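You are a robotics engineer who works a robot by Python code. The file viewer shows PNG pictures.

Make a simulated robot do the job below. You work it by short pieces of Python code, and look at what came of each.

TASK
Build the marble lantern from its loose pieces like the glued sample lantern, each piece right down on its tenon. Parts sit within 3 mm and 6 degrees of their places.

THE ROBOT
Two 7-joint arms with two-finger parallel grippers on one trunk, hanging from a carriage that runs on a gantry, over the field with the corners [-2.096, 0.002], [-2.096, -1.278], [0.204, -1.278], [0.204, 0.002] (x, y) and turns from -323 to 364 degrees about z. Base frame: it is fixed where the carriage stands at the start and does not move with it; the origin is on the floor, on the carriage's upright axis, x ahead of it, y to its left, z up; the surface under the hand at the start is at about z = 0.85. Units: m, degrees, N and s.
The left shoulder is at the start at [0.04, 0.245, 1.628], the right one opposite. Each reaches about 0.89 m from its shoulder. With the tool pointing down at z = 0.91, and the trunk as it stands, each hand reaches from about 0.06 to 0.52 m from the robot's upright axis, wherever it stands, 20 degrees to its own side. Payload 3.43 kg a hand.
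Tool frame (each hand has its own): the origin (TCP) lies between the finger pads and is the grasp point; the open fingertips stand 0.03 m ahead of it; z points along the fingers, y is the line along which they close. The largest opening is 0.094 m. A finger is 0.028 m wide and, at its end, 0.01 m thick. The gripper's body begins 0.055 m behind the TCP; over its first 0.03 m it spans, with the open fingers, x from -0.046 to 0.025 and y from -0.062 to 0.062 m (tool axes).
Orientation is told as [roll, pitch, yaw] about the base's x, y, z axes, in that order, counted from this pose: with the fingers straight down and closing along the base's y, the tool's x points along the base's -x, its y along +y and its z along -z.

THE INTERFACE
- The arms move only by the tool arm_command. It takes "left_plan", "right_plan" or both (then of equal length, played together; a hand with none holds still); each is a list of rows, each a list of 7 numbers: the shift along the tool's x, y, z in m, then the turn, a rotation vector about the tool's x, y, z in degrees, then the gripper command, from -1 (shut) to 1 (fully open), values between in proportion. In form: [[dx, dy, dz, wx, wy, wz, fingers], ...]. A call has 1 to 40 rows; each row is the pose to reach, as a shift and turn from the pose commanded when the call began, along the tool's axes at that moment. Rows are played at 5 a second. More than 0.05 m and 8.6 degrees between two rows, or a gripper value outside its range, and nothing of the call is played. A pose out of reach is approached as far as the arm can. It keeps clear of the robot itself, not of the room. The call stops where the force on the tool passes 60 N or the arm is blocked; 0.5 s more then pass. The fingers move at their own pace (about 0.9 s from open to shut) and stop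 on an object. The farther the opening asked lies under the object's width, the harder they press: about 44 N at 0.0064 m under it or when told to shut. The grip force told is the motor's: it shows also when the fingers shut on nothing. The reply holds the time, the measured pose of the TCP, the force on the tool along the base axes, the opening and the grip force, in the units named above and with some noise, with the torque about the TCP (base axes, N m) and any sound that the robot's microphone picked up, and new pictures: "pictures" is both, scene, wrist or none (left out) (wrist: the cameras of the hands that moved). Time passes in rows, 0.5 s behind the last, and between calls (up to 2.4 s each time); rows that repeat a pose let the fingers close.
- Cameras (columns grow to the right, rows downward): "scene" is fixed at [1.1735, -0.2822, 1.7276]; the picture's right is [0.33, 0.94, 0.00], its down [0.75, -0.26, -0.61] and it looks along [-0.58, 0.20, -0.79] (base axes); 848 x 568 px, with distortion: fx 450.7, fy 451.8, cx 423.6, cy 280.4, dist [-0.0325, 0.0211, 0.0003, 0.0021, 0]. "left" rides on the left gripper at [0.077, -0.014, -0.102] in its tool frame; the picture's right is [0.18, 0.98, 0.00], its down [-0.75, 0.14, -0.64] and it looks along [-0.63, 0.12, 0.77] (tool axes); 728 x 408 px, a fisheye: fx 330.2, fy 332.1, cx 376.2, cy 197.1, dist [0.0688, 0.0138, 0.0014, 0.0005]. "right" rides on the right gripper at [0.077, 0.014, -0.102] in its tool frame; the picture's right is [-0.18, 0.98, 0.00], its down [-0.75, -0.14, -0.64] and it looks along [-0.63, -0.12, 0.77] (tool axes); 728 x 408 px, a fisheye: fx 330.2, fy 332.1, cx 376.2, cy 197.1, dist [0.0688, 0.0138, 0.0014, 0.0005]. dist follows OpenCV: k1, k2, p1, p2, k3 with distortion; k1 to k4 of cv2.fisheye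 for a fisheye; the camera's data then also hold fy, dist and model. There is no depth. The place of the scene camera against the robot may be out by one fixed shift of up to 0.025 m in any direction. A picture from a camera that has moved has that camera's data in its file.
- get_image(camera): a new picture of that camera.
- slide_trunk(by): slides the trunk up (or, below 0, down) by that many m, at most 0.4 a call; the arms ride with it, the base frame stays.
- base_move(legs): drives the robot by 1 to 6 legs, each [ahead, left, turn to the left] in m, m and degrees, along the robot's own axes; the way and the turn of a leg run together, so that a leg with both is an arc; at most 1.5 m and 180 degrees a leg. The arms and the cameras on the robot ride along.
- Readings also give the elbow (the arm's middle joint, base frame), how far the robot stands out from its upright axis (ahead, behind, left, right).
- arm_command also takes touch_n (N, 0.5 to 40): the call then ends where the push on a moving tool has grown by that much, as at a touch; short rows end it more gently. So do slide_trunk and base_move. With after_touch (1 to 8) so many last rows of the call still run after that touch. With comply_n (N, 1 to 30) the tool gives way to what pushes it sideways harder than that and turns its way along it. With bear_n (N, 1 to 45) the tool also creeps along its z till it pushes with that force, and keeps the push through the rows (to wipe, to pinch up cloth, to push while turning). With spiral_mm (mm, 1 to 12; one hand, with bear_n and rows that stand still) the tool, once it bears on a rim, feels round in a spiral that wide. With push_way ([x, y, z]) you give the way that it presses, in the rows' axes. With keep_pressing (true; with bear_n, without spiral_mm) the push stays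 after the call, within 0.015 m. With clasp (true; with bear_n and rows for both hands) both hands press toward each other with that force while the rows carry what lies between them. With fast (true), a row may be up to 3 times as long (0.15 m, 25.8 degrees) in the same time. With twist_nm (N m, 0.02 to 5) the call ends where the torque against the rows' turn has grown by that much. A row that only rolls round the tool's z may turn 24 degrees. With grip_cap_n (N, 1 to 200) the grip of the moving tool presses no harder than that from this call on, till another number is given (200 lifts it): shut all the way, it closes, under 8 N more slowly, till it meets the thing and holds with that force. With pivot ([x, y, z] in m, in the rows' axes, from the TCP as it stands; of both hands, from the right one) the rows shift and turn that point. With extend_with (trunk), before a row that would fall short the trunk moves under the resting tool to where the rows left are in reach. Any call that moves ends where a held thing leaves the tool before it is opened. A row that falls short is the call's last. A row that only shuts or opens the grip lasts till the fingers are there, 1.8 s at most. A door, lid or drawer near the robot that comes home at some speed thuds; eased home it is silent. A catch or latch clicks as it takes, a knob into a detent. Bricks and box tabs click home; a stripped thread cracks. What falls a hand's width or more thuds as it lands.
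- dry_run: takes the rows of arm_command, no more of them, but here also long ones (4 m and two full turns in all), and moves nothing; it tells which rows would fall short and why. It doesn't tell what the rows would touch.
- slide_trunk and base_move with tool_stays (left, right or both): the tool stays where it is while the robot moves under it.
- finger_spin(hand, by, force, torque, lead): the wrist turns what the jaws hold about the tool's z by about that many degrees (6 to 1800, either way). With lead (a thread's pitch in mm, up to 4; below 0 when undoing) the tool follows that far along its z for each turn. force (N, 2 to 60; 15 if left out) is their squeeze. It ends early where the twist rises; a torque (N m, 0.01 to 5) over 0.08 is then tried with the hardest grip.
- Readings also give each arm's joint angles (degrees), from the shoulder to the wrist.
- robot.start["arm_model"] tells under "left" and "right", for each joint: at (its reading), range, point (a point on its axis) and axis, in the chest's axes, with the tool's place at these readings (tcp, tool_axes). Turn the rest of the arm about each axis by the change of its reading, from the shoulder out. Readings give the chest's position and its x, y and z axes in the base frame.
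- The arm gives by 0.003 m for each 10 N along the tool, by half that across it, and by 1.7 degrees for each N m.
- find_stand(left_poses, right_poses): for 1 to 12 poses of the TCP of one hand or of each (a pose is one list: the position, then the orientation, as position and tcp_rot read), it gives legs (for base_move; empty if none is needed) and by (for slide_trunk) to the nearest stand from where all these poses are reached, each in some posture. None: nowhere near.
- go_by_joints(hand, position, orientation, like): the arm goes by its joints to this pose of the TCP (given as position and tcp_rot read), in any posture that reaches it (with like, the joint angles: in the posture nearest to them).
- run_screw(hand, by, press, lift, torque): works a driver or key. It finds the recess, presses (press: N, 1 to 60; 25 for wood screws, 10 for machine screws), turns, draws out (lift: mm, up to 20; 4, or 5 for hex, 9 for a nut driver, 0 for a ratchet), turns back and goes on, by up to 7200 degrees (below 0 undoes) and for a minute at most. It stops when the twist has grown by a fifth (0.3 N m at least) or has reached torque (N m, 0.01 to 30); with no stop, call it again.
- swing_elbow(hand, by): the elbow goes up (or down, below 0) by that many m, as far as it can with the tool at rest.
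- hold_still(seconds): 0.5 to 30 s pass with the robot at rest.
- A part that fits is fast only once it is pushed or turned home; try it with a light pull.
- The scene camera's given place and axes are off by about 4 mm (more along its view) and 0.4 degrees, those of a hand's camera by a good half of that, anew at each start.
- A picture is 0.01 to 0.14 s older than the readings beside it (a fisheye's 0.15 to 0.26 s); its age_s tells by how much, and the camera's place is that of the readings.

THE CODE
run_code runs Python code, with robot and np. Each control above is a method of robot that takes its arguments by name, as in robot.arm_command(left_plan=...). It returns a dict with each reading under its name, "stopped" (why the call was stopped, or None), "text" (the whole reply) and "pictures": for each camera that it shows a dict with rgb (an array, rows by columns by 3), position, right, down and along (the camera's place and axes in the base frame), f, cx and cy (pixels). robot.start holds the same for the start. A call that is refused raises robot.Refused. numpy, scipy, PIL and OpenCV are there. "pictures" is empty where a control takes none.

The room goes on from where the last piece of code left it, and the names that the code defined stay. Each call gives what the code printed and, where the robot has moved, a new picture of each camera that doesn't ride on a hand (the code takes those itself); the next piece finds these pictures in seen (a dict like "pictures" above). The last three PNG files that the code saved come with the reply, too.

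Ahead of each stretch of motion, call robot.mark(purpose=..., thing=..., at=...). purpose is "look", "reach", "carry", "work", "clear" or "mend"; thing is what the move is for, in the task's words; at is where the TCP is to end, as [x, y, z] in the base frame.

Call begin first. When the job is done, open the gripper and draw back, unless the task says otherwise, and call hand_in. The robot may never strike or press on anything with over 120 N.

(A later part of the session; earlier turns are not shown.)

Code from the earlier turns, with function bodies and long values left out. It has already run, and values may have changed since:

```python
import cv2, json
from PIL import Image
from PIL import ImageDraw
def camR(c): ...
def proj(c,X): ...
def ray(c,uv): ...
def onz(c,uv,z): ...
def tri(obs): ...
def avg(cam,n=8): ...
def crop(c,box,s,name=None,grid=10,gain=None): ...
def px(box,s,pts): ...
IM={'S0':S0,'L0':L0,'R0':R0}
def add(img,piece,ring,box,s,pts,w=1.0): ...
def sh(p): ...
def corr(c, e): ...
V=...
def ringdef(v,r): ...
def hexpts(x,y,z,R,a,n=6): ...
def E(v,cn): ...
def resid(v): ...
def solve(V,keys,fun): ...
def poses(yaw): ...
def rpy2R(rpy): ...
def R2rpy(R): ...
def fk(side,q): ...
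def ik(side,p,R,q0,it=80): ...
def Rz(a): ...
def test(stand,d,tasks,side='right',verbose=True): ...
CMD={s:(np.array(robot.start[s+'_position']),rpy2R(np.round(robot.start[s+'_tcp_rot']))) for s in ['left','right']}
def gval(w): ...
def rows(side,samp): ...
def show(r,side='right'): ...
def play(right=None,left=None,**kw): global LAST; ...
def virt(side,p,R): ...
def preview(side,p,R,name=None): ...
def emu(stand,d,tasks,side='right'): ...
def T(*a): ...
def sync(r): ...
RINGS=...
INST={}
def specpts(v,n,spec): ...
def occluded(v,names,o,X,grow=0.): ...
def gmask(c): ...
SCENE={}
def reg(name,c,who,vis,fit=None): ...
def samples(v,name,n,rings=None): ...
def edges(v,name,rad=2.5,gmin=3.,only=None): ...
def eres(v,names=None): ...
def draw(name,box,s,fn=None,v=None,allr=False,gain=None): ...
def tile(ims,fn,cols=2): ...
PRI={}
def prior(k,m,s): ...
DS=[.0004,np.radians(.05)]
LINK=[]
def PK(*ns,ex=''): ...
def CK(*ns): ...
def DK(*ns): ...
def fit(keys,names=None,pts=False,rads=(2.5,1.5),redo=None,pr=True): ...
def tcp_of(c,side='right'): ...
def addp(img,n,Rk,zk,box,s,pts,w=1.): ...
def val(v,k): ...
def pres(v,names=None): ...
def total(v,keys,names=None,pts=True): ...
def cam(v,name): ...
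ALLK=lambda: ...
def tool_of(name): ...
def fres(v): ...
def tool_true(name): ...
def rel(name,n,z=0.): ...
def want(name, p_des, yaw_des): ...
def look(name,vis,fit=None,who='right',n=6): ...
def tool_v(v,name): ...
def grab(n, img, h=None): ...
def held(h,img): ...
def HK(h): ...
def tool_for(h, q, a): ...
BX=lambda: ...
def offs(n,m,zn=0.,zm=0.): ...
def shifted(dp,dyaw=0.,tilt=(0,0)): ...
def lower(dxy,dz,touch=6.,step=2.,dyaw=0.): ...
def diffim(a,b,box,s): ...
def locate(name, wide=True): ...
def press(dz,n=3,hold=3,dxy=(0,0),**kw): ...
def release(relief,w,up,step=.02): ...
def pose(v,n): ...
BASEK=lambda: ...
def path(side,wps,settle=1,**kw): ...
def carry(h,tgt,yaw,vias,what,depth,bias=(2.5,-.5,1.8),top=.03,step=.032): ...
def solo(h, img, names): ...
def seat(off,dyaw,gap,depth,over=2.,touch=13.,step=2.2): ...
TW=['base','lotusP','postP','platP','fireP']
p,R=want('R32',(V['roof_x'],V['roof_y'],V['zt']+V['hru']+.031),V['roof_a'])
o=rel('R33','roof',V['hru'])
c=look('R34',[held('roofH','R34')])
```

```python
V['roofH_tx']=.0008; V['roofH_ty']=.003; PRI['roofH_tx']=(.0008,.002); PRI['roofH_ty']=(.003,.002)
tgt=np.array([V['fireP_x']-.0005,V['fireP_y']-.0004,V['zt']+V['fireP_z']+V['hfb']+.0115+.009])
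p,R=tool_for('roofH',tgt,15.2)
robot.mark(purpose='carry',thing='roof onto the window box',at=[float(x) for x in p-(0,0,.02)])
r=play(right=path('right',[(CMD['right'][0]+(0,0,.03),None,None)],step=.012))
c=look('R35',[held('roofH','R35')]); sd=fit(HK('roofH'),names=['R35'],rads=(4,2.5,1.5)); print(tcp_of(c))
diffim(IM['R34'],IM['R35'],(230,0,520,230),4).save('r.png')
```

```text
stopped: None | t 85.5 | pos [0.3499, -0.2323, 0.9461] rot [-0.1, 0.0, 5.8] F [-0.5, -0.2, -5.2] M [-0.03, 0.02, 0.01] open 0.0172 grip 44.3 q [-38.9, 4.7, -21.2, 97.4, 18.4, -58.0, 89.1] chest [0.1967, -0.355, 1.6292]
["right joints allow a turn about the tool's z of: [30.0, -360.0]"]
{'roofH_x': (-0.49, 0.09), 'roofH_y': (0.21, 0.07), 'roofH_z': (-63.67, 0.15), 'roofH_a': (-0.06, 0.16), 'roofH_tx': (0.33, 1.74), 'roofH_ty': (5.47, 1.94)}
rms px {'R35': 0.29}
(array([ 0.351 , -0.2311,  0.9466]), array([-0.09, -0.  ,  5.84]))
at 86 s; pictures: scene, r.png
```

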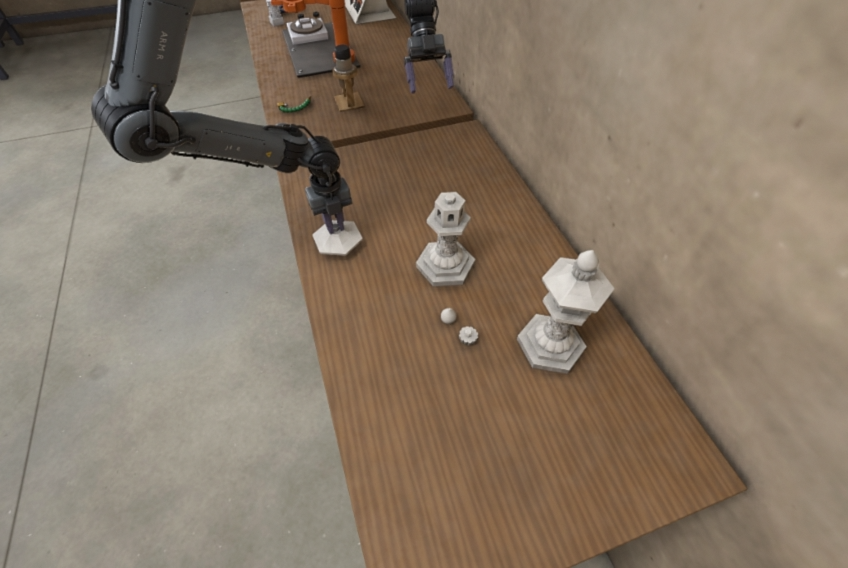

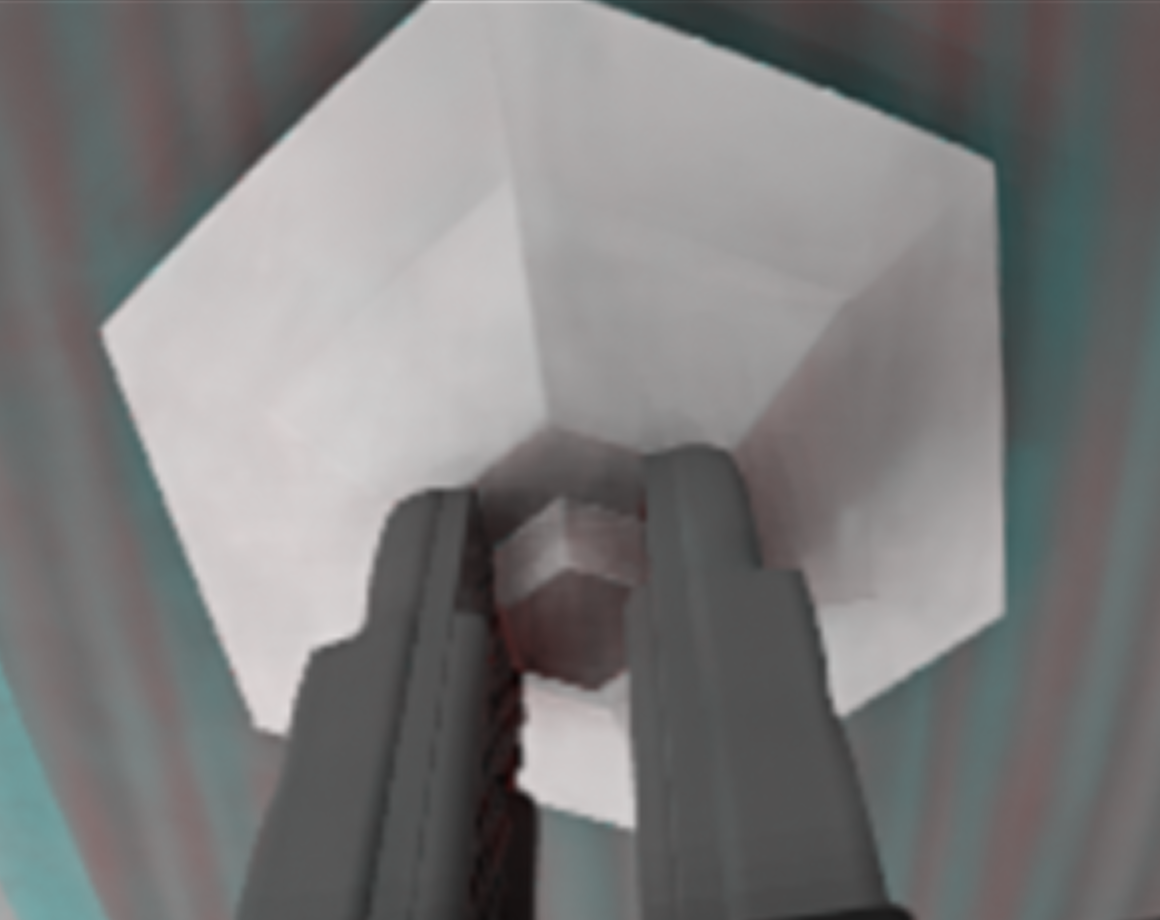

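```python
V['roofH_tx']=.0006; V['roofH_ty']=.004
p0=CMD['right'][0]
r=carry('roofH',tgt,15.2,[(p0+(.02,.03,.20),'t'),((.44,-.085,1.178),'t')],'roof onto the window box',.02,bias=(.5,-1.5,2.5),top=.024,step=.03)
SV=['sbase','slotus','spost','splat','sfire','sroof']
c=look('R36',[held('roofH','R36')]+SV,['roofH@R36','sbase']); print(tcp_of(c),CMD['right'][0])
cl=look('L36',TW+['roofH@R36'],TW,who='left'); locate('L36',False)
cs=look('S36',TW+['roofH@R36'],['base','platP'],who='scene',n=12)
draw('R36',(0,0,728,300),2.5,'r.png'); tile([draw('L36',(260,125,380,235),8,allr=True),draw('S36',(410,160,490,290),8,allr=False)],'l.png')
print(offs('roofH@R36','fireP',0,V['hfb']+.0115))
```

```text
[0.5021 0.0123 1.1531] [-0.03 -0.23 15.26]
every row is in reach 19
stopped: None | t 89.8 | pos [0.5017, 0.0105, 1.1543] rot [-0.1, -0.1, 15.0] F [0.1, -0.2, -5.5] M [0.02, 0.01, 0.0] open 0.0172 grip 43.9 q [-10.1, 9.8, -3.1, 113.0, 36.3, -105.2, 45.8] chest [0.1976, -0.3558, 1.6274]
["right joints allow a turn about the tool's z of: [140.0, -50.0]"]
(array([0.5029, 0.0103, 1.1539]), array([-0.14, -0.19, 15.11])) [0.5016113  0.01375244 1.15058394]
L36 score 179.6 d [ 1.24 -1.06 -0.97 -0.15 -0.18  0.61]
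(array([ 0.24, -2.46,  9.8 ]), np.float64(-0.01), array([0.01, 0.11]))
at 90 s; pictures: scene, r.png, l.png
```

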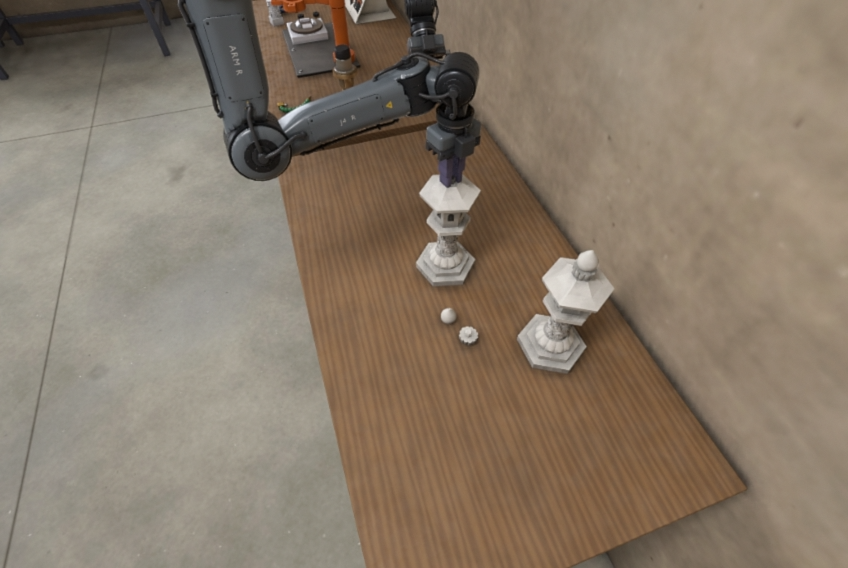

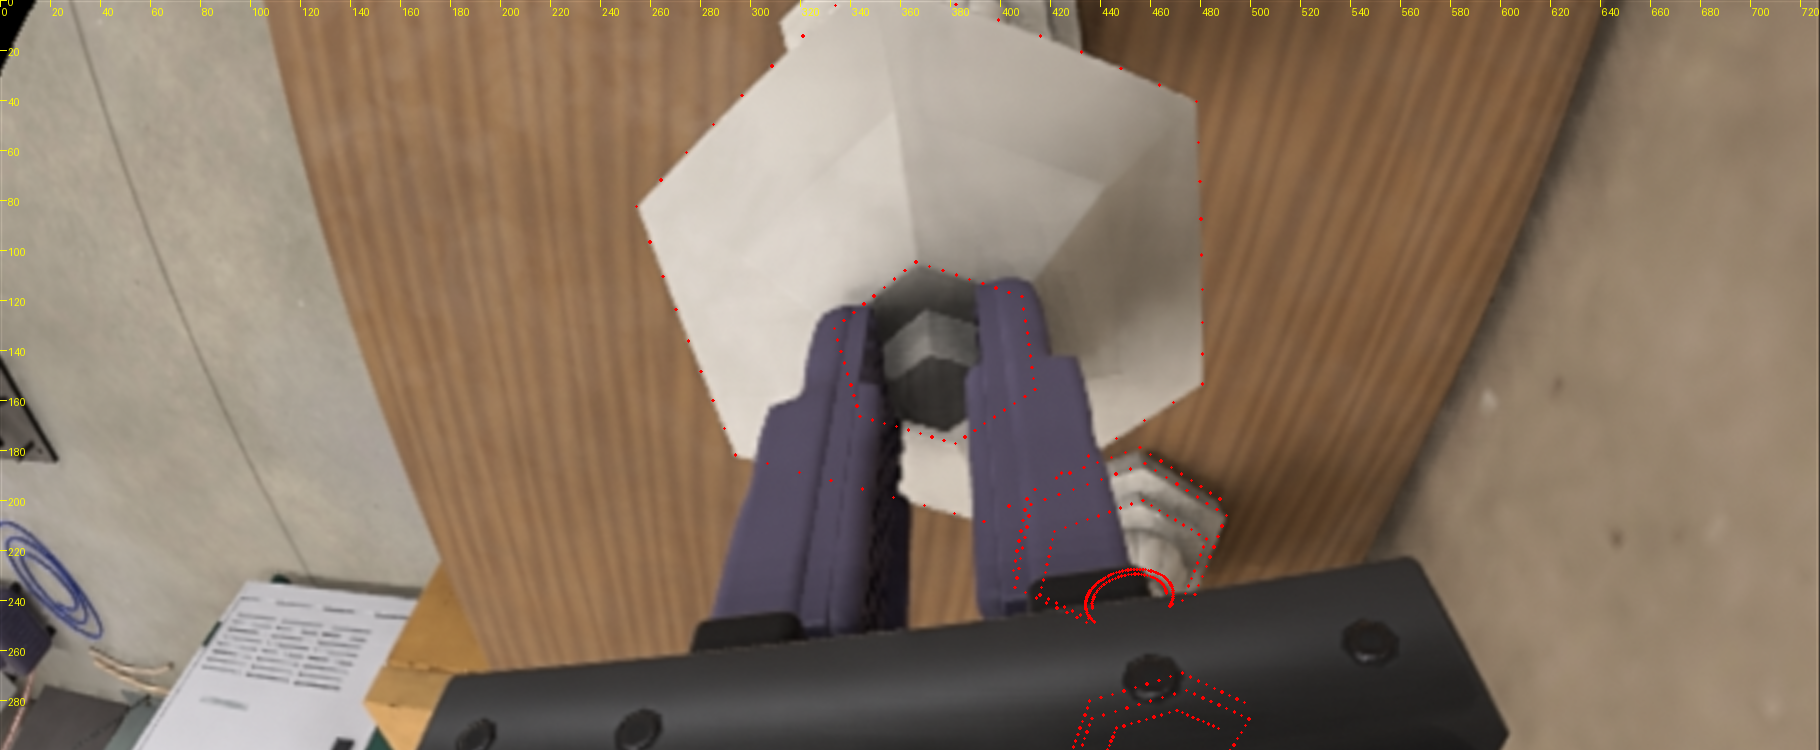

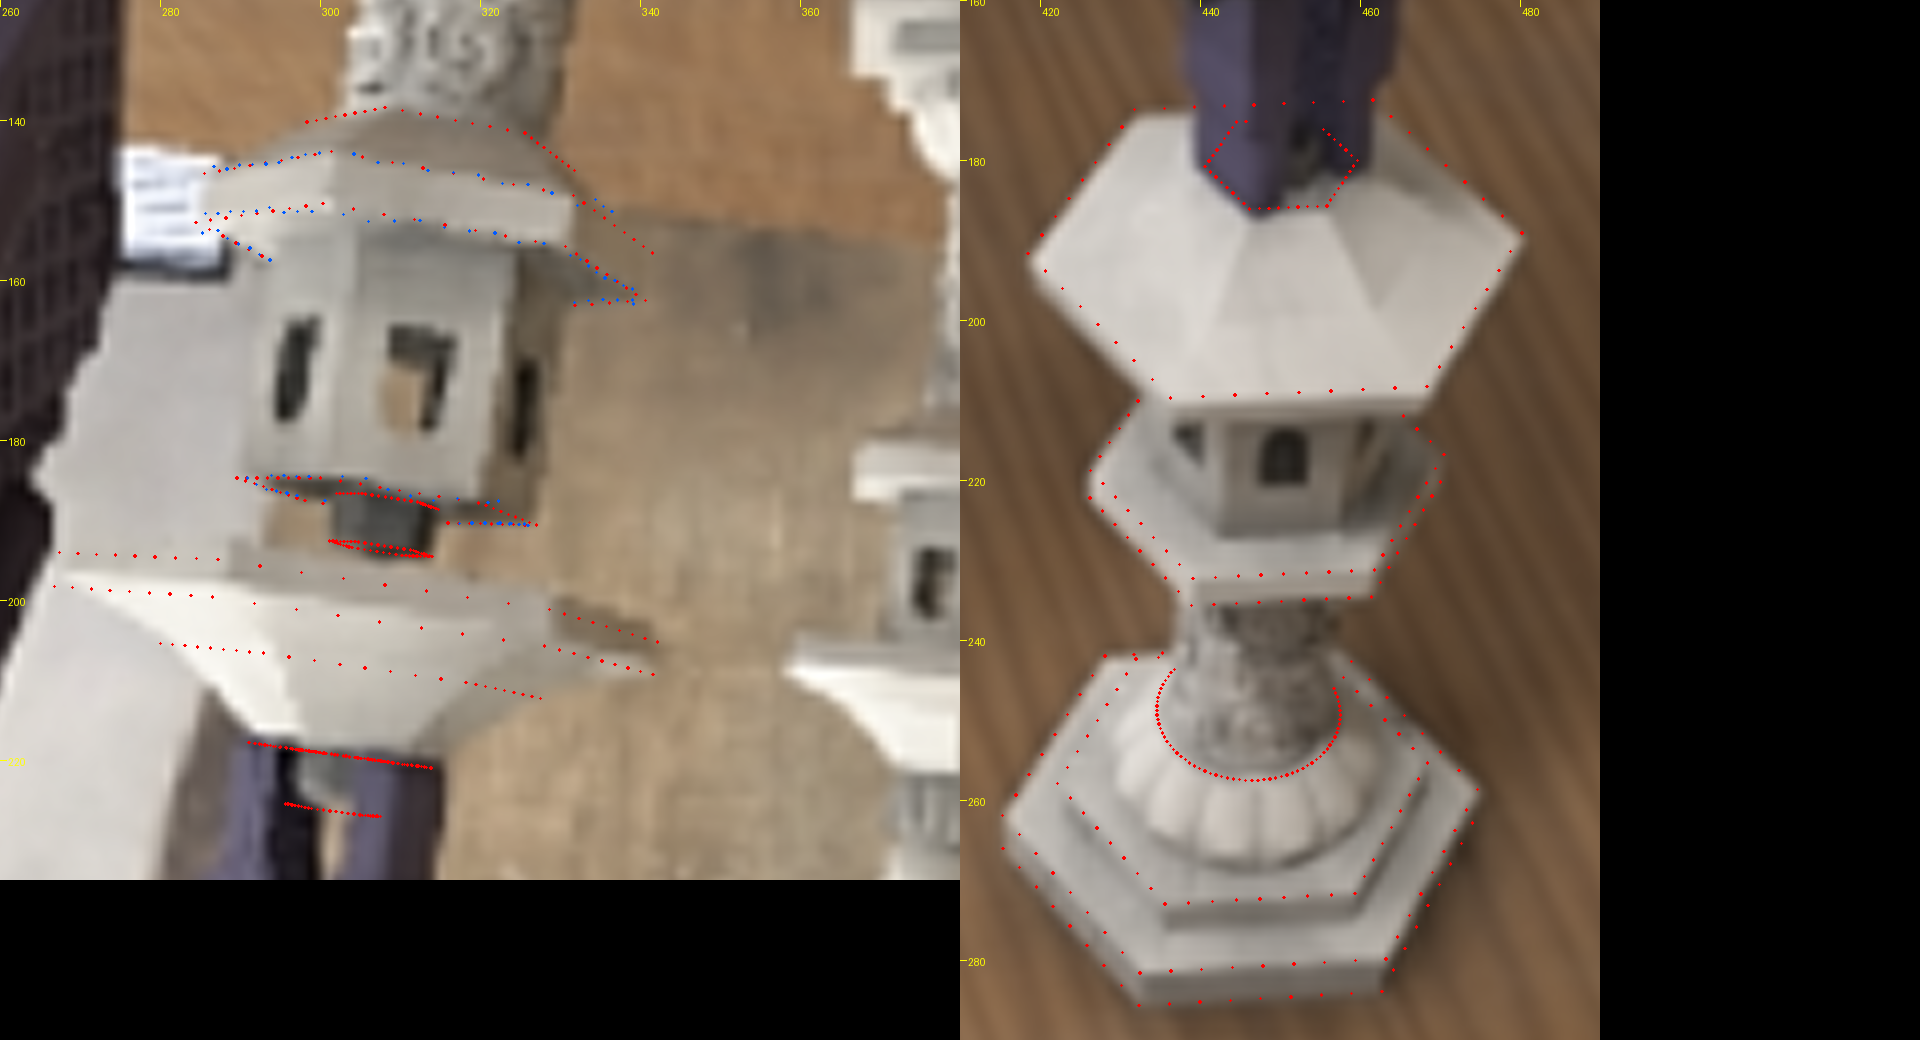

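```python
RINGS['roof']=[(0,0),(0,1),(2,1)]
SCENE['R36']=(['roofH@R36']+TW+SV,['roofH@R36','sbase','base'])
SCENE['R31']=(TW+SV,TW+['sbase'])
SCENE['L36']=(TW+['roofH@R36']+SV,TW+['roofH@R36','sbase','splat','sroof'])
SCENE['S36']=(TW+['roofH@R36']+SV,['base','platP','roofH@R36','sbase','splat','sroof'])
for k,x in zip(DK('R36'),[0,-.0022,.001,0,0,0]): V[k]=x
d0=DS[0]; DS[0]=.0015
sd=fit(DK('R31','R36','L36')+['sample_x','sample_y'],names=['R31','R36','L36','S36'],rads=(3,2,1.5))
print('joint',offs('roofH@R36','fireP',0,V['hfb']+.0115),{n:np.round([V[k]*1000 for k in DK(n)],1) for n in ['R31','R36','L36']})
tile([draw('R36',(300,0,450,40),6),draw('R36',(430,165,500,250),6),draw('L36',(260,165,350,235),10),draw('S36',(410,160,490,240),9)],'l.png')
solo('roofH','R36',['L36','S36'])
print('tmp',offs('tmp','fireP',0,V['hfb']+.0115)); DS[0]=d0
```

```text
{'sample_x': (792.79, 0.15), 'sample_y': (152.74, 0.15)}
rms px {'R31': 0.27, 'R36': 0.33, 'L36': 0.36, 'S36': 0.28}
joint (array([-0.7 , -1.4 ,  7.02]), np.float64(-0.03), array([-0.02,  0.04])) {'R31': array([ 0.2, -2.5,  2.3, -0.6, -0.4,  0.2]), 'R36': array([ 1. , -2.6,  1.5,  0.6, -0.8, -0.9]), 'L36': array([ 1.1, -0.9, -1. , -0.5, -0.8,  1.3])}
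{'tmp_x': (501.85, 0.38), 'tmp_y': (10.28, 0.34), 'tmp_a': (14.95, 0.81), 'tmp_z': (236.8, 0.15)}
rms px {'L36': 0.47, 'S36': 0.46}
others minus right camera, mm [ 0.21 -1.07 -0.14]
tmp (array([-0.5 , -2.47,  6.87]), np.float64(-0.11), array([0., 0.]))
at 90 s; pictures: l.png
```

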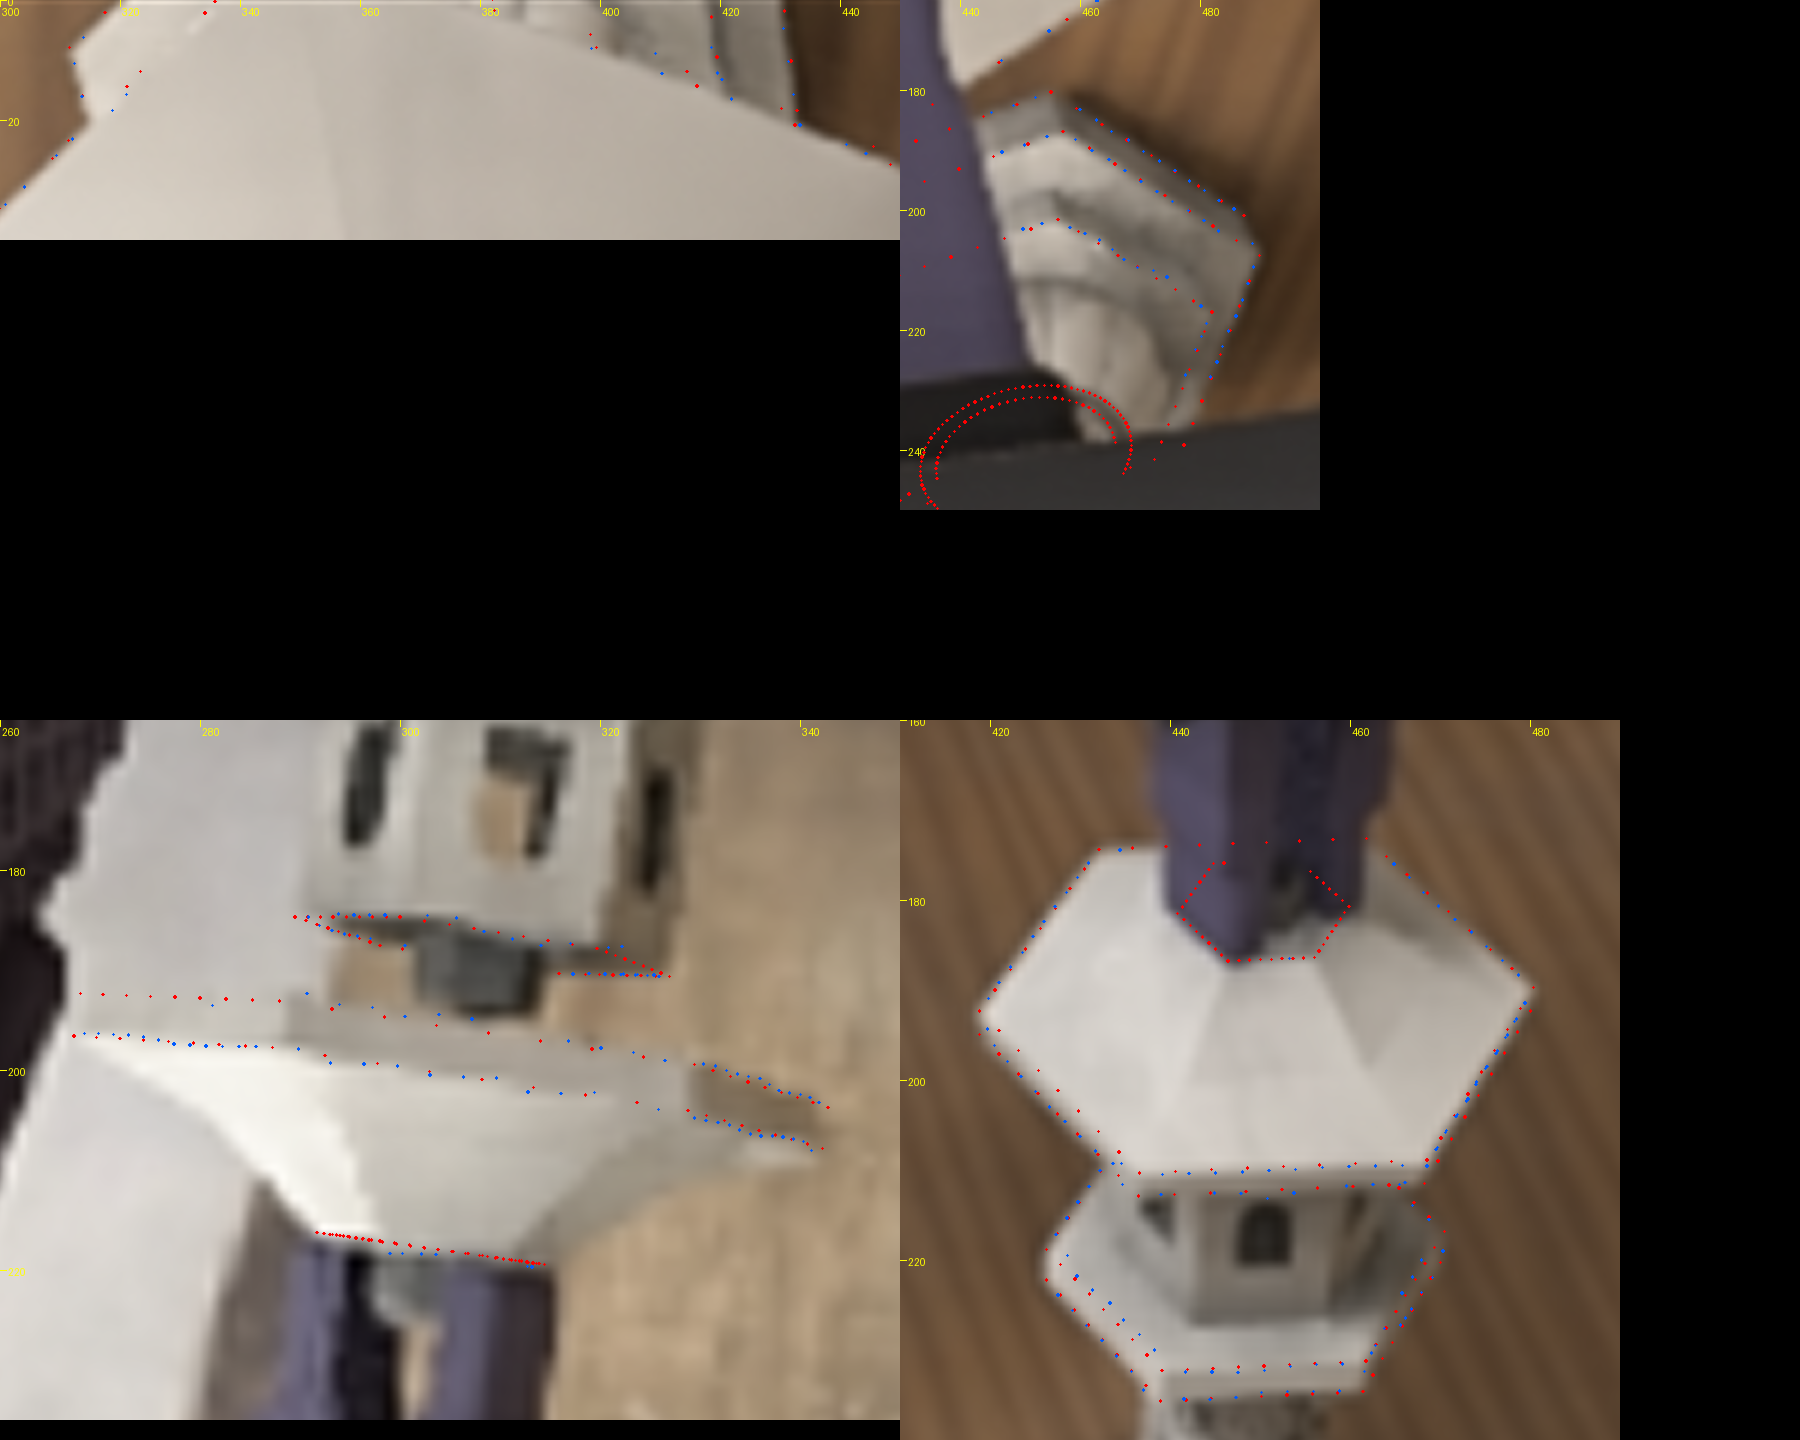

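```python
r=seat((-.4,-1.3),0.,7.0,11.5,over=2.,touch=14.)
c=look('R37',['roofH@R37']+TW+SV,[held('roofH','R37'),'sbase','base']); print(tcp_of(c),CMD['right'][0])
cl=look('L37',TW+['roofH@R37']+SV,TW+['roofH@R37','sbase','splat','sroof'],who='left')
cs=look('S37',TW+['roofH@R37']+SV,['base','platP','roofH@R37'],who='scene',n=10)
for k,x in zip(DK('R37'),[0,-.0022,.001,0,0,0]): V[k]=x
for k,k2 in zip(DK('L37'),DK('L36')): V[k]=V[k2]
d0=DS[0]; DS[0]=.0015
sd=fit(DK('R37','L37'),names=['R37','L37','S37'],rads=(3,2,1.5)); DS[0]=d0
print(offs('roofH@R37','fireP',0,V['hfb']))
tile([crop(cl,(255,35,425,255),6),draw('L37',(255,35,425,255),6)],'l.png')
```

```text
stopped: None | t 92.5 | pos [0.5021, 0.0112, 1.1352] rot [-0.1, 0.0, 15.0] F [0.0, -1.4, 3.6] M [-0.03, 0.08, 0.01] open 0.0172 grip 44.4 q [-10.0, 7.6, -1.9, 110.1, 36.3, -102.1, 43.7] chest [0.1978, -0.3556, 1.6275]
["right joints allow a turn about the tool's z of: [150.0, -220.0]"]
(array([0.5028, 0.0112, 1.1349]), array([-0.05, -0.04, 14.9 ])) [0.5017113  0.01415244 1.13008394]
{}
rms px {'R37': 0.31, 'L37': 0.35, 'S37': 0.32}
(array([-0.27, -0.26,  0.49]), np.float64(-0.18), array([0.15, 0.02]))
at 93 s; pictures: scene
```

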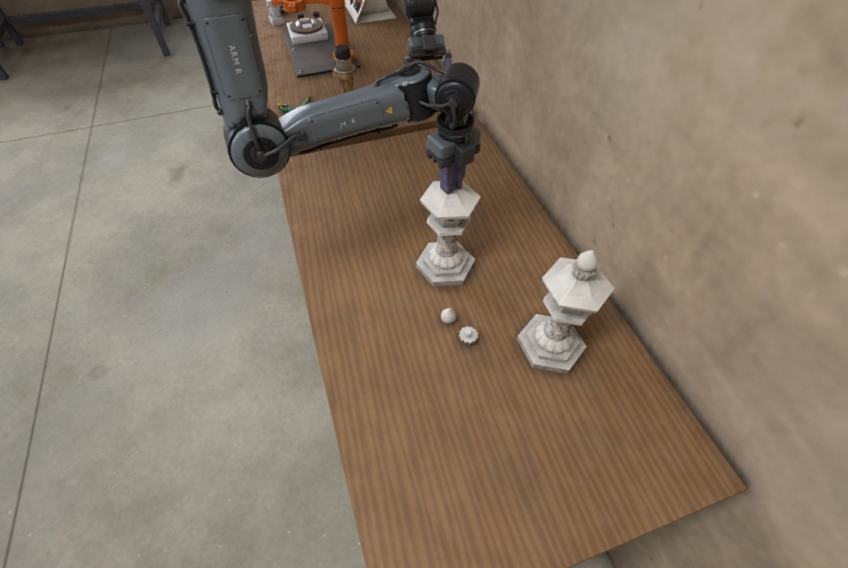

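```python
robot.mark(purpose='clear',thing='roof',at=[float(x) for x in CMD['right'][0]+(0,0,.04)])
r=release(2.2,.062,(0,0,.036),step=.014)
INST['roofP']='roof'; V.update(roofP_x=V['fireP_x']-.0003,roofP_y=V['fireP_y']-.0003,roofP_a=15.,roofP_z=V['fireP_z']+V['hfb']+.0004)
TW=['base','lotusP','postP','platP','fireP','roofP']
c=look('R38',TW+SV,['base','roofP','sbase']); print(tcp_of(c),CMD['right'][0]); locate('R38')
cl=look('L38',TW+SV,TW+['sbase','splat','sroof'],who='left'); locate('L38',False)
cs=look('S38',TW+SV,['base','platP','roofP'],who='scene',n=10)
sd=fit(PK('roofP',ex='z')+DK('R38','L38'),names=['R38','L38','S38'],rads=(2.5,1.5))
print(offs('roofP','fireP',0,V['hfb']),offs('roofP','base'),'sample',V['zrfb'])
draw('R38',(230,0,520,260),5,'r.png'); tile([crop(cl,(255,35,425,255),5.5),draw('L38',(255,35,425,255),5.5)],'l.png')
```

```text
stopped: None | t 95.3 | pos [0.5029, 0.0119, 1.1693] rot [-0.1, -0.2, 15.3] F [0.2, -0.3, -0.4] M [0.01, 0.01, 0.0] open 0.0621 grip 0.1 q [-9.6, 11.5, -3.7, 115.2, 35.7, -108.1, 47.2] chest [0.1977, -0.3556, 1.6274]
["right joints allow a turn about the tool's z of: [140.0, -40.0]"]
(array([0.5043, 0.0119, 1.1698]), array([-0.19, -0.25, 15.46])) [0.5017113  0.01415244 1.16828394]
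R38 score 131.8 d [ 0.15 -3.75  0.26  3.07 -1.22 -0.95]
L38 score 348.5 d [ 0.48 -1.44 -0.68  0.2  -1.24  0.51]
{'roofP_x': (502.91, 0.28), 'roofP_y': (12.62, 0.23), 'roofP_a': (15.44, 0.18), 'roofP_z': (219.2, 0.17)}
rms px {'R38': 0.37, 'L38': 0.33, 'S38': 0.31}
(array([ 0.57, -0.14,  0.78]), np.float64(0.38), array([0., 0.])) (array([  2.17,   0.86, 219.2 ]), np.float64(0.06), array([0., 0.])) sample 0.21933666829881734
at 95 s; pictures: scene, r.png, l.png
```

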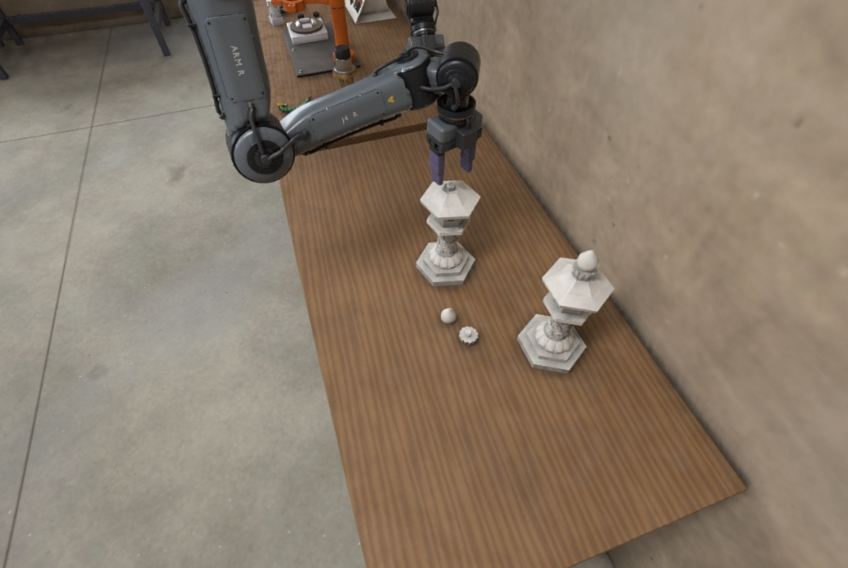

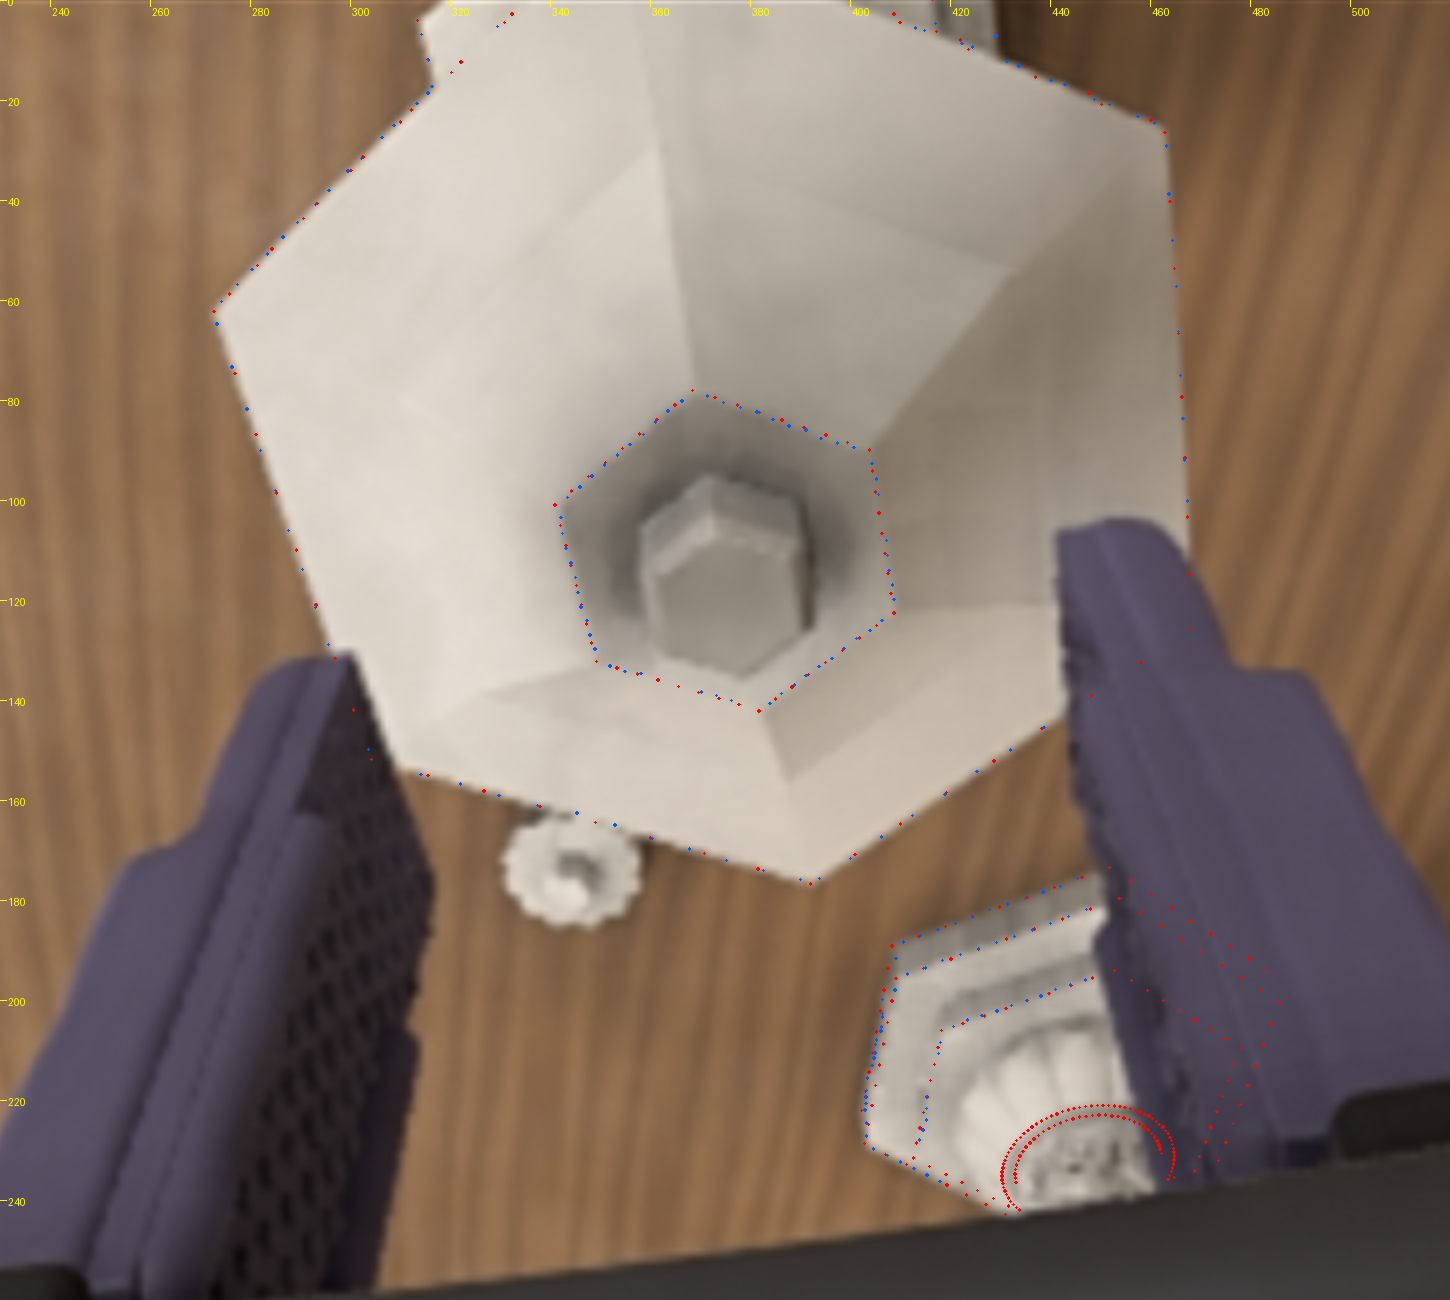

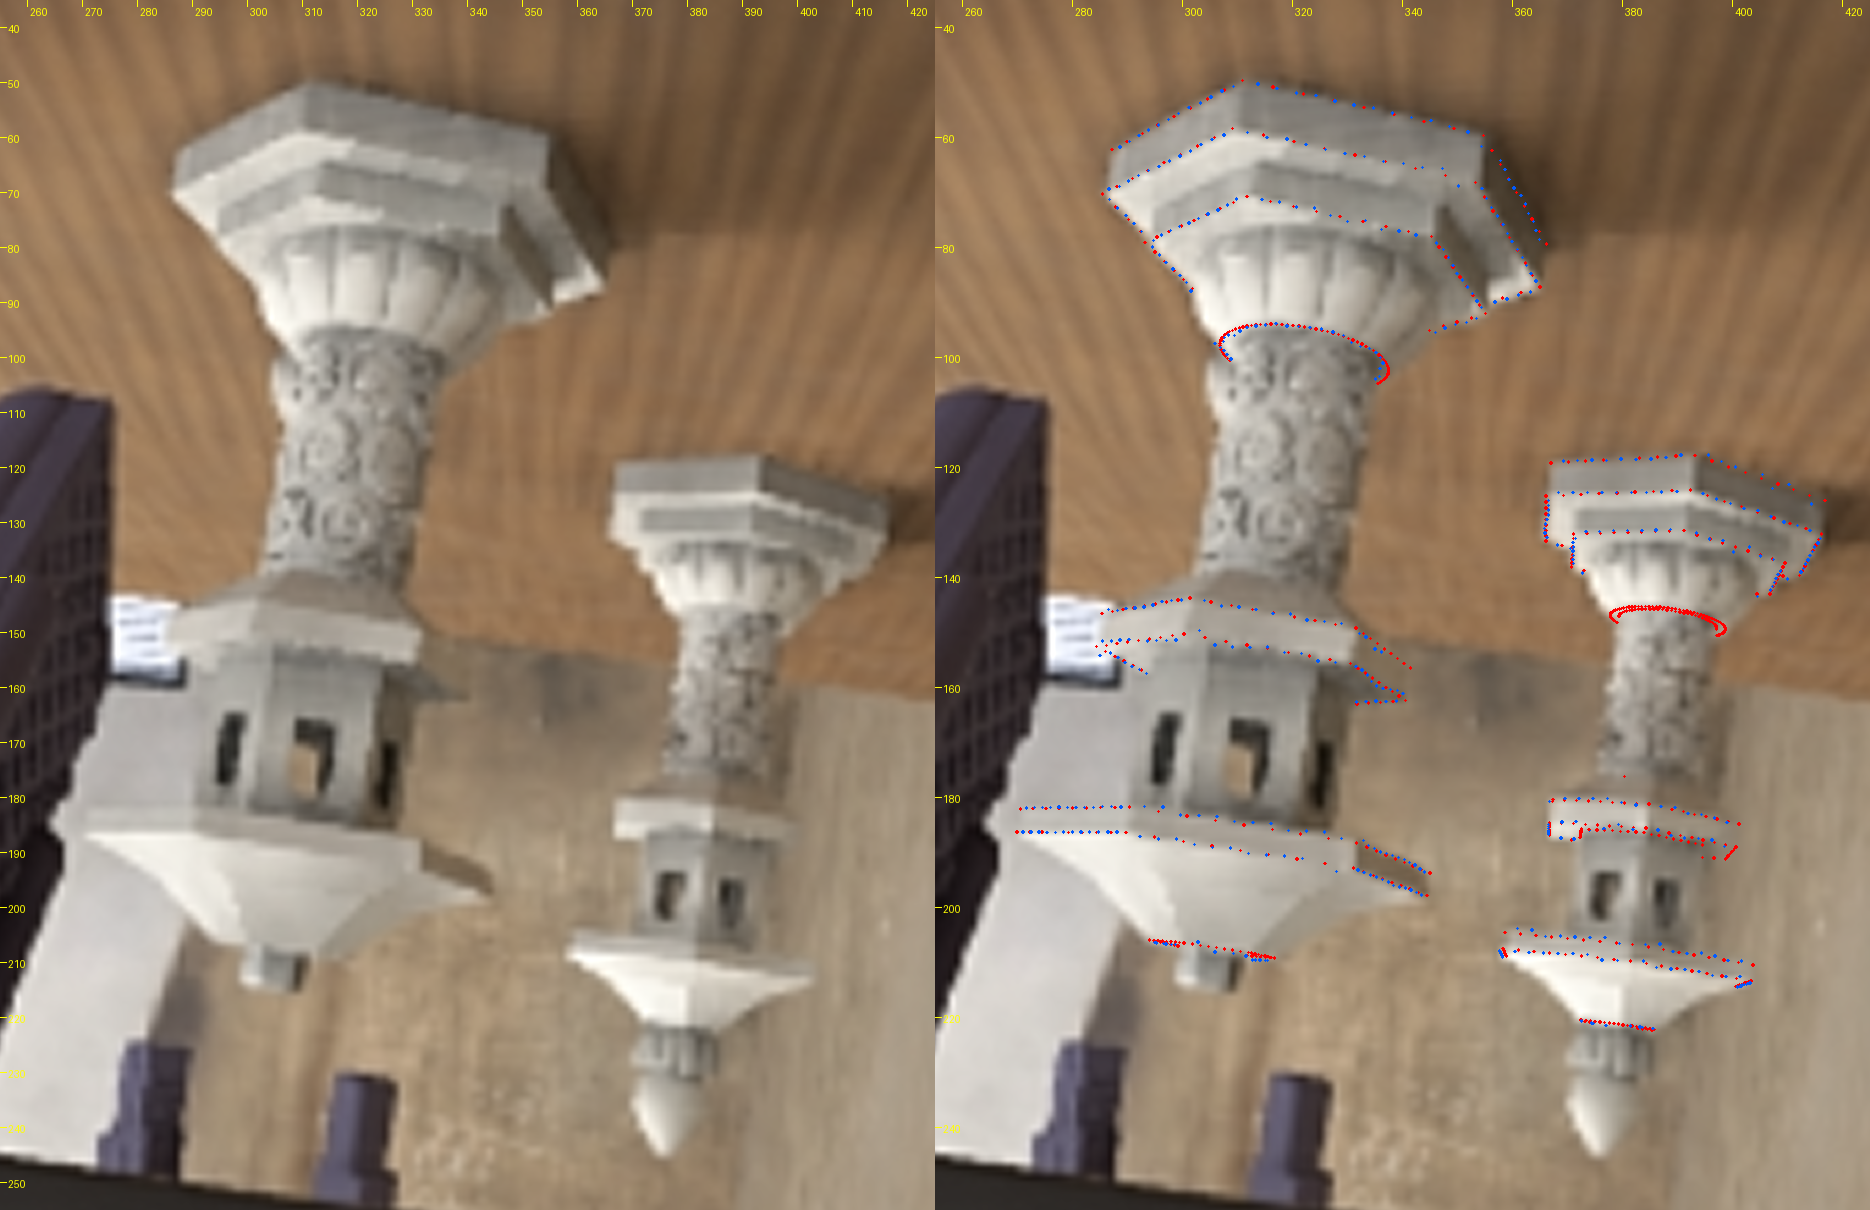

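```python
def rect(name,cx,cy,z,half=.03,s=10000):
    c=cam(V,name); n=int(2*half*s); gx,gy=np.meshgrid(np.arange(n),np.arange(n))
    X=np.stack([cx-half+gx.ravel()/s,cy+half-gy.ravel()/s,np.full(n*n,V['zt']+z)],1); q=proj(c,X).reshape(n,n,2).astype(np.float32)
    a=cv2.remap(np.float32(IM[name]['rgb']),q[...,0],q[...,1],cv2.INTER_CUBIC); a=(a-60)*255/190
    im=Image.fromarray(np.uint8(np.clip(a,0,255))); d=ImageDraw.Draw(im); d.line([(n/2-8,n/2),(n/2+8,n/2)],fill='red'); d.line([(n/2,n/2-8),(n/2,n/2+8)],fill='red'); d.text((5,5),name,fill='yellow'); return im
X,e=tri([(cam(V,'R2'),(394.3,206.0)),(cam(V,'L0'),(257.5,80.2)),(cam(V,'S1'),(468.2,334.5)),(cam(V,'R31'),(344.5,191.3))]); print(X,X[2]-V['zt'],e)
J,e=tri([(cam(V,'R2'),(379.3,178.0)),(cam(V,'L0'),(236.8,37.3)),(cam(V,'S1'),(449.8,308.5)),(cam(V,'L2'),(311,114.5))]); print(J,J[2]-V['zt'],e)
tile([rect(n,X[0],X[1],X[2]-V['zt']) for n in ['R2','L0','S1','R24','R31','R38']],'s.png',cols=3)
```

```text
[ 0.72014758 -0.01633654  0.86943193] 0.018942159763248867 [array([-0.1, -0.7]), array([-0.2,  0.6]), array([-0.1, -0.1]), array([0.3, 0.2])]
[ 0.65616755 -0.03744622  0.89160187] 0.041112099068222 [array([ 0.1, -1.2]), array([0.1, 0.7]), array([-0.4,  0.1]), array([0.2, 0.4])]
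at 95 s; pictures: s.png
```

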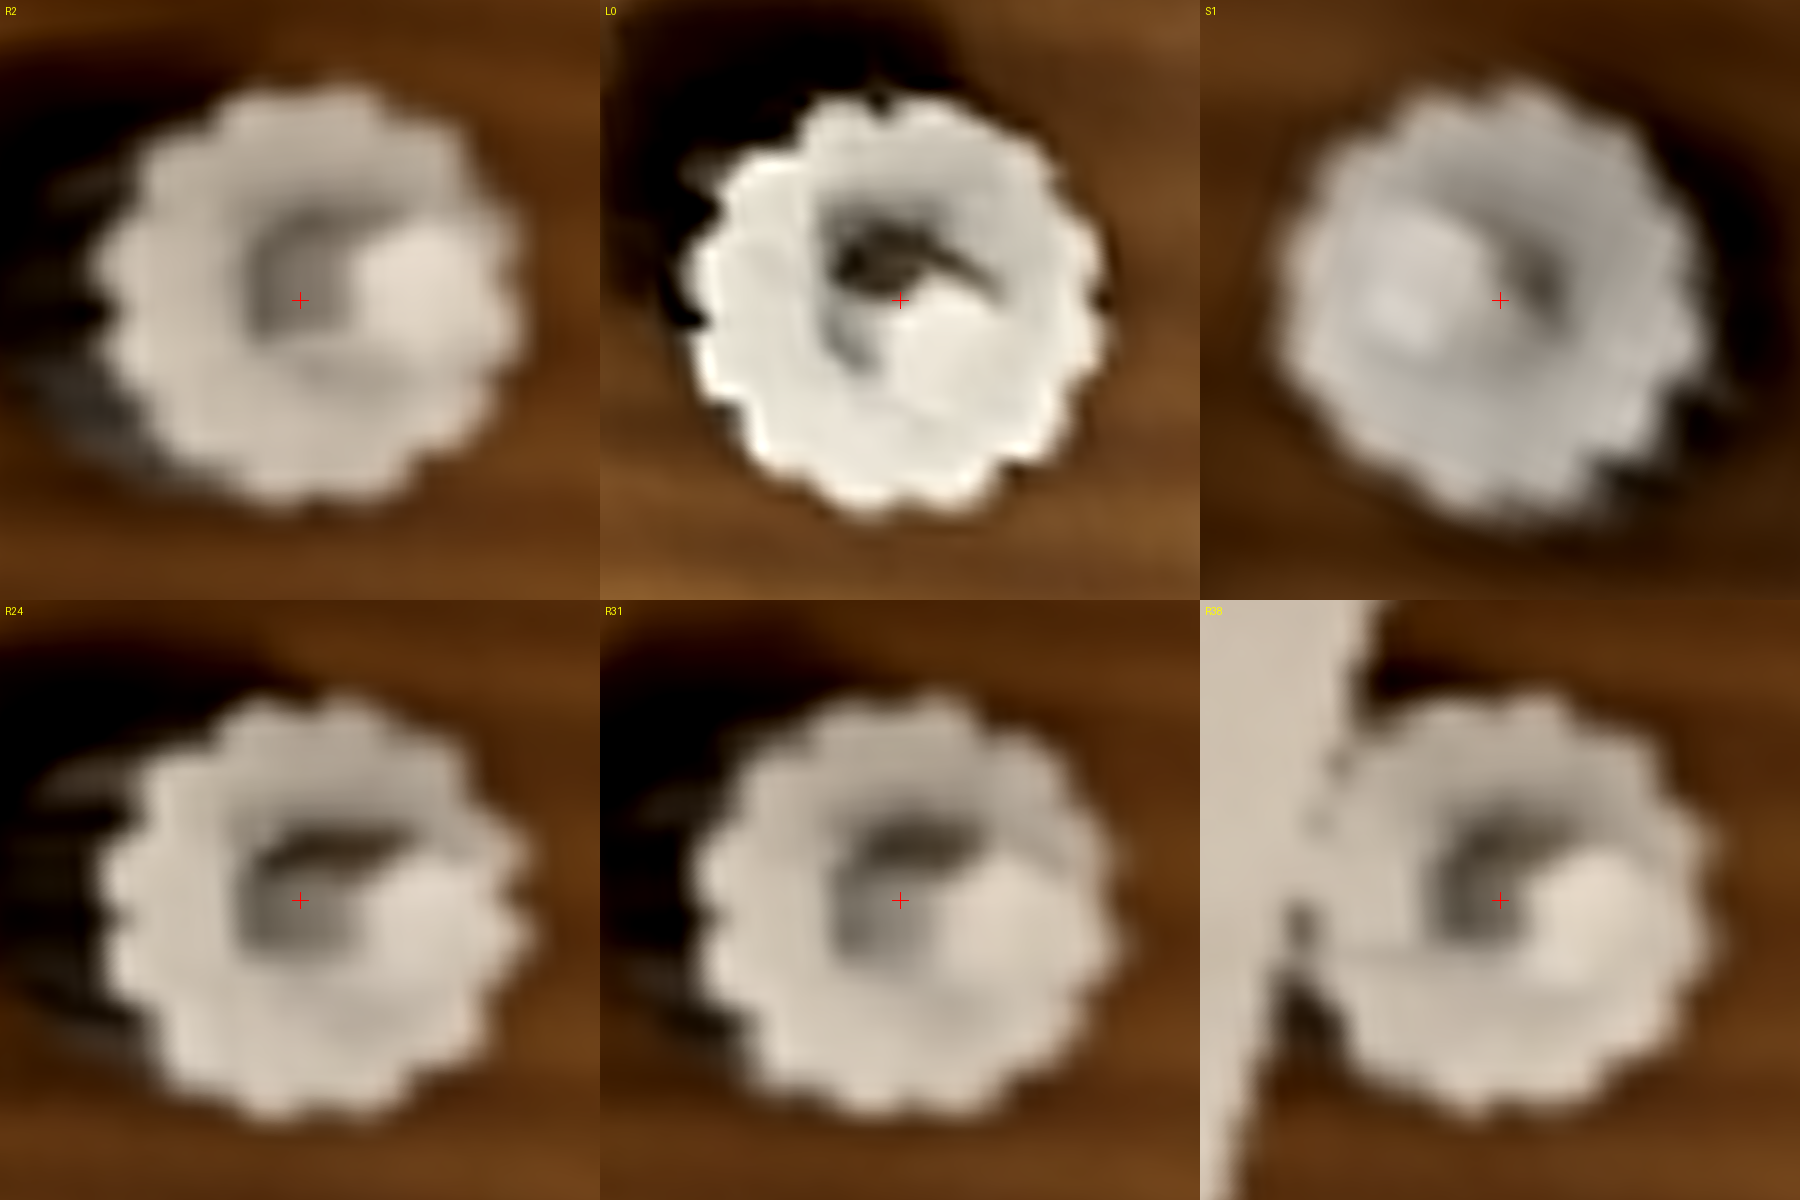

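```python
V.update(collar_x=.7205,collar_y=-.0163,collar_a=32.,hco=.019,hct=.0305,Rco=.0205,Rct=.0075,Rcb=.016)
robot.mark(purpose='reach',thing='small lotus collar',at=[.7205,-.0163,.9])
q=np.array([V['collar_x']-.001,V['collar_y']+.0005,.925])
pp=path('right',[((.60,-.02,1.175),20.,gval(.055)),((.705,-.045,1.15),30.,gval(.045)),(q+(0,-.005,.06),32.,gval(.036)),(q,32.,gval(.036))],blend=.06)
t=robot.dry_run(right_plan=rows('right',pp))['text']; print(t); assert 'every' in t
r=play(right=pp)
c=look('R39',['collar']+SV,['sbase'],n=10); print(tcp_of(c),CMD['right'][0])
draw('R39',(0,0,728,300),2.5,'r.png',allr=True); crop(c,(325,55,425,160),11,'s.png',gain=(60,220))
```

```text
every row is in reach
stopped: None | t 98.6 | pos [0.7193, -0.0183, 0.9286] rot [-0.1, 0.0, 31.9] F [0.2, 0.0, -0.4] M [0.02, 0.01, -0.04] open 0.0362 grip 0.0 q [12.2, 3.2, 51.2, 54.4, 17.1, -63.5, -7.1] chest [0.1977, -0.3556, 1.6274]
["right joints allow a turn about the tool's z of: [280.0, -350.0]"]
(array([ 0.7199, -0.0178,  0.9284]), array([-0.05,  0.12, 32.02])) [ 0.7195 -0.0158  0.925 ]
at 99 s; pictures: scene, r.png, s.png
```

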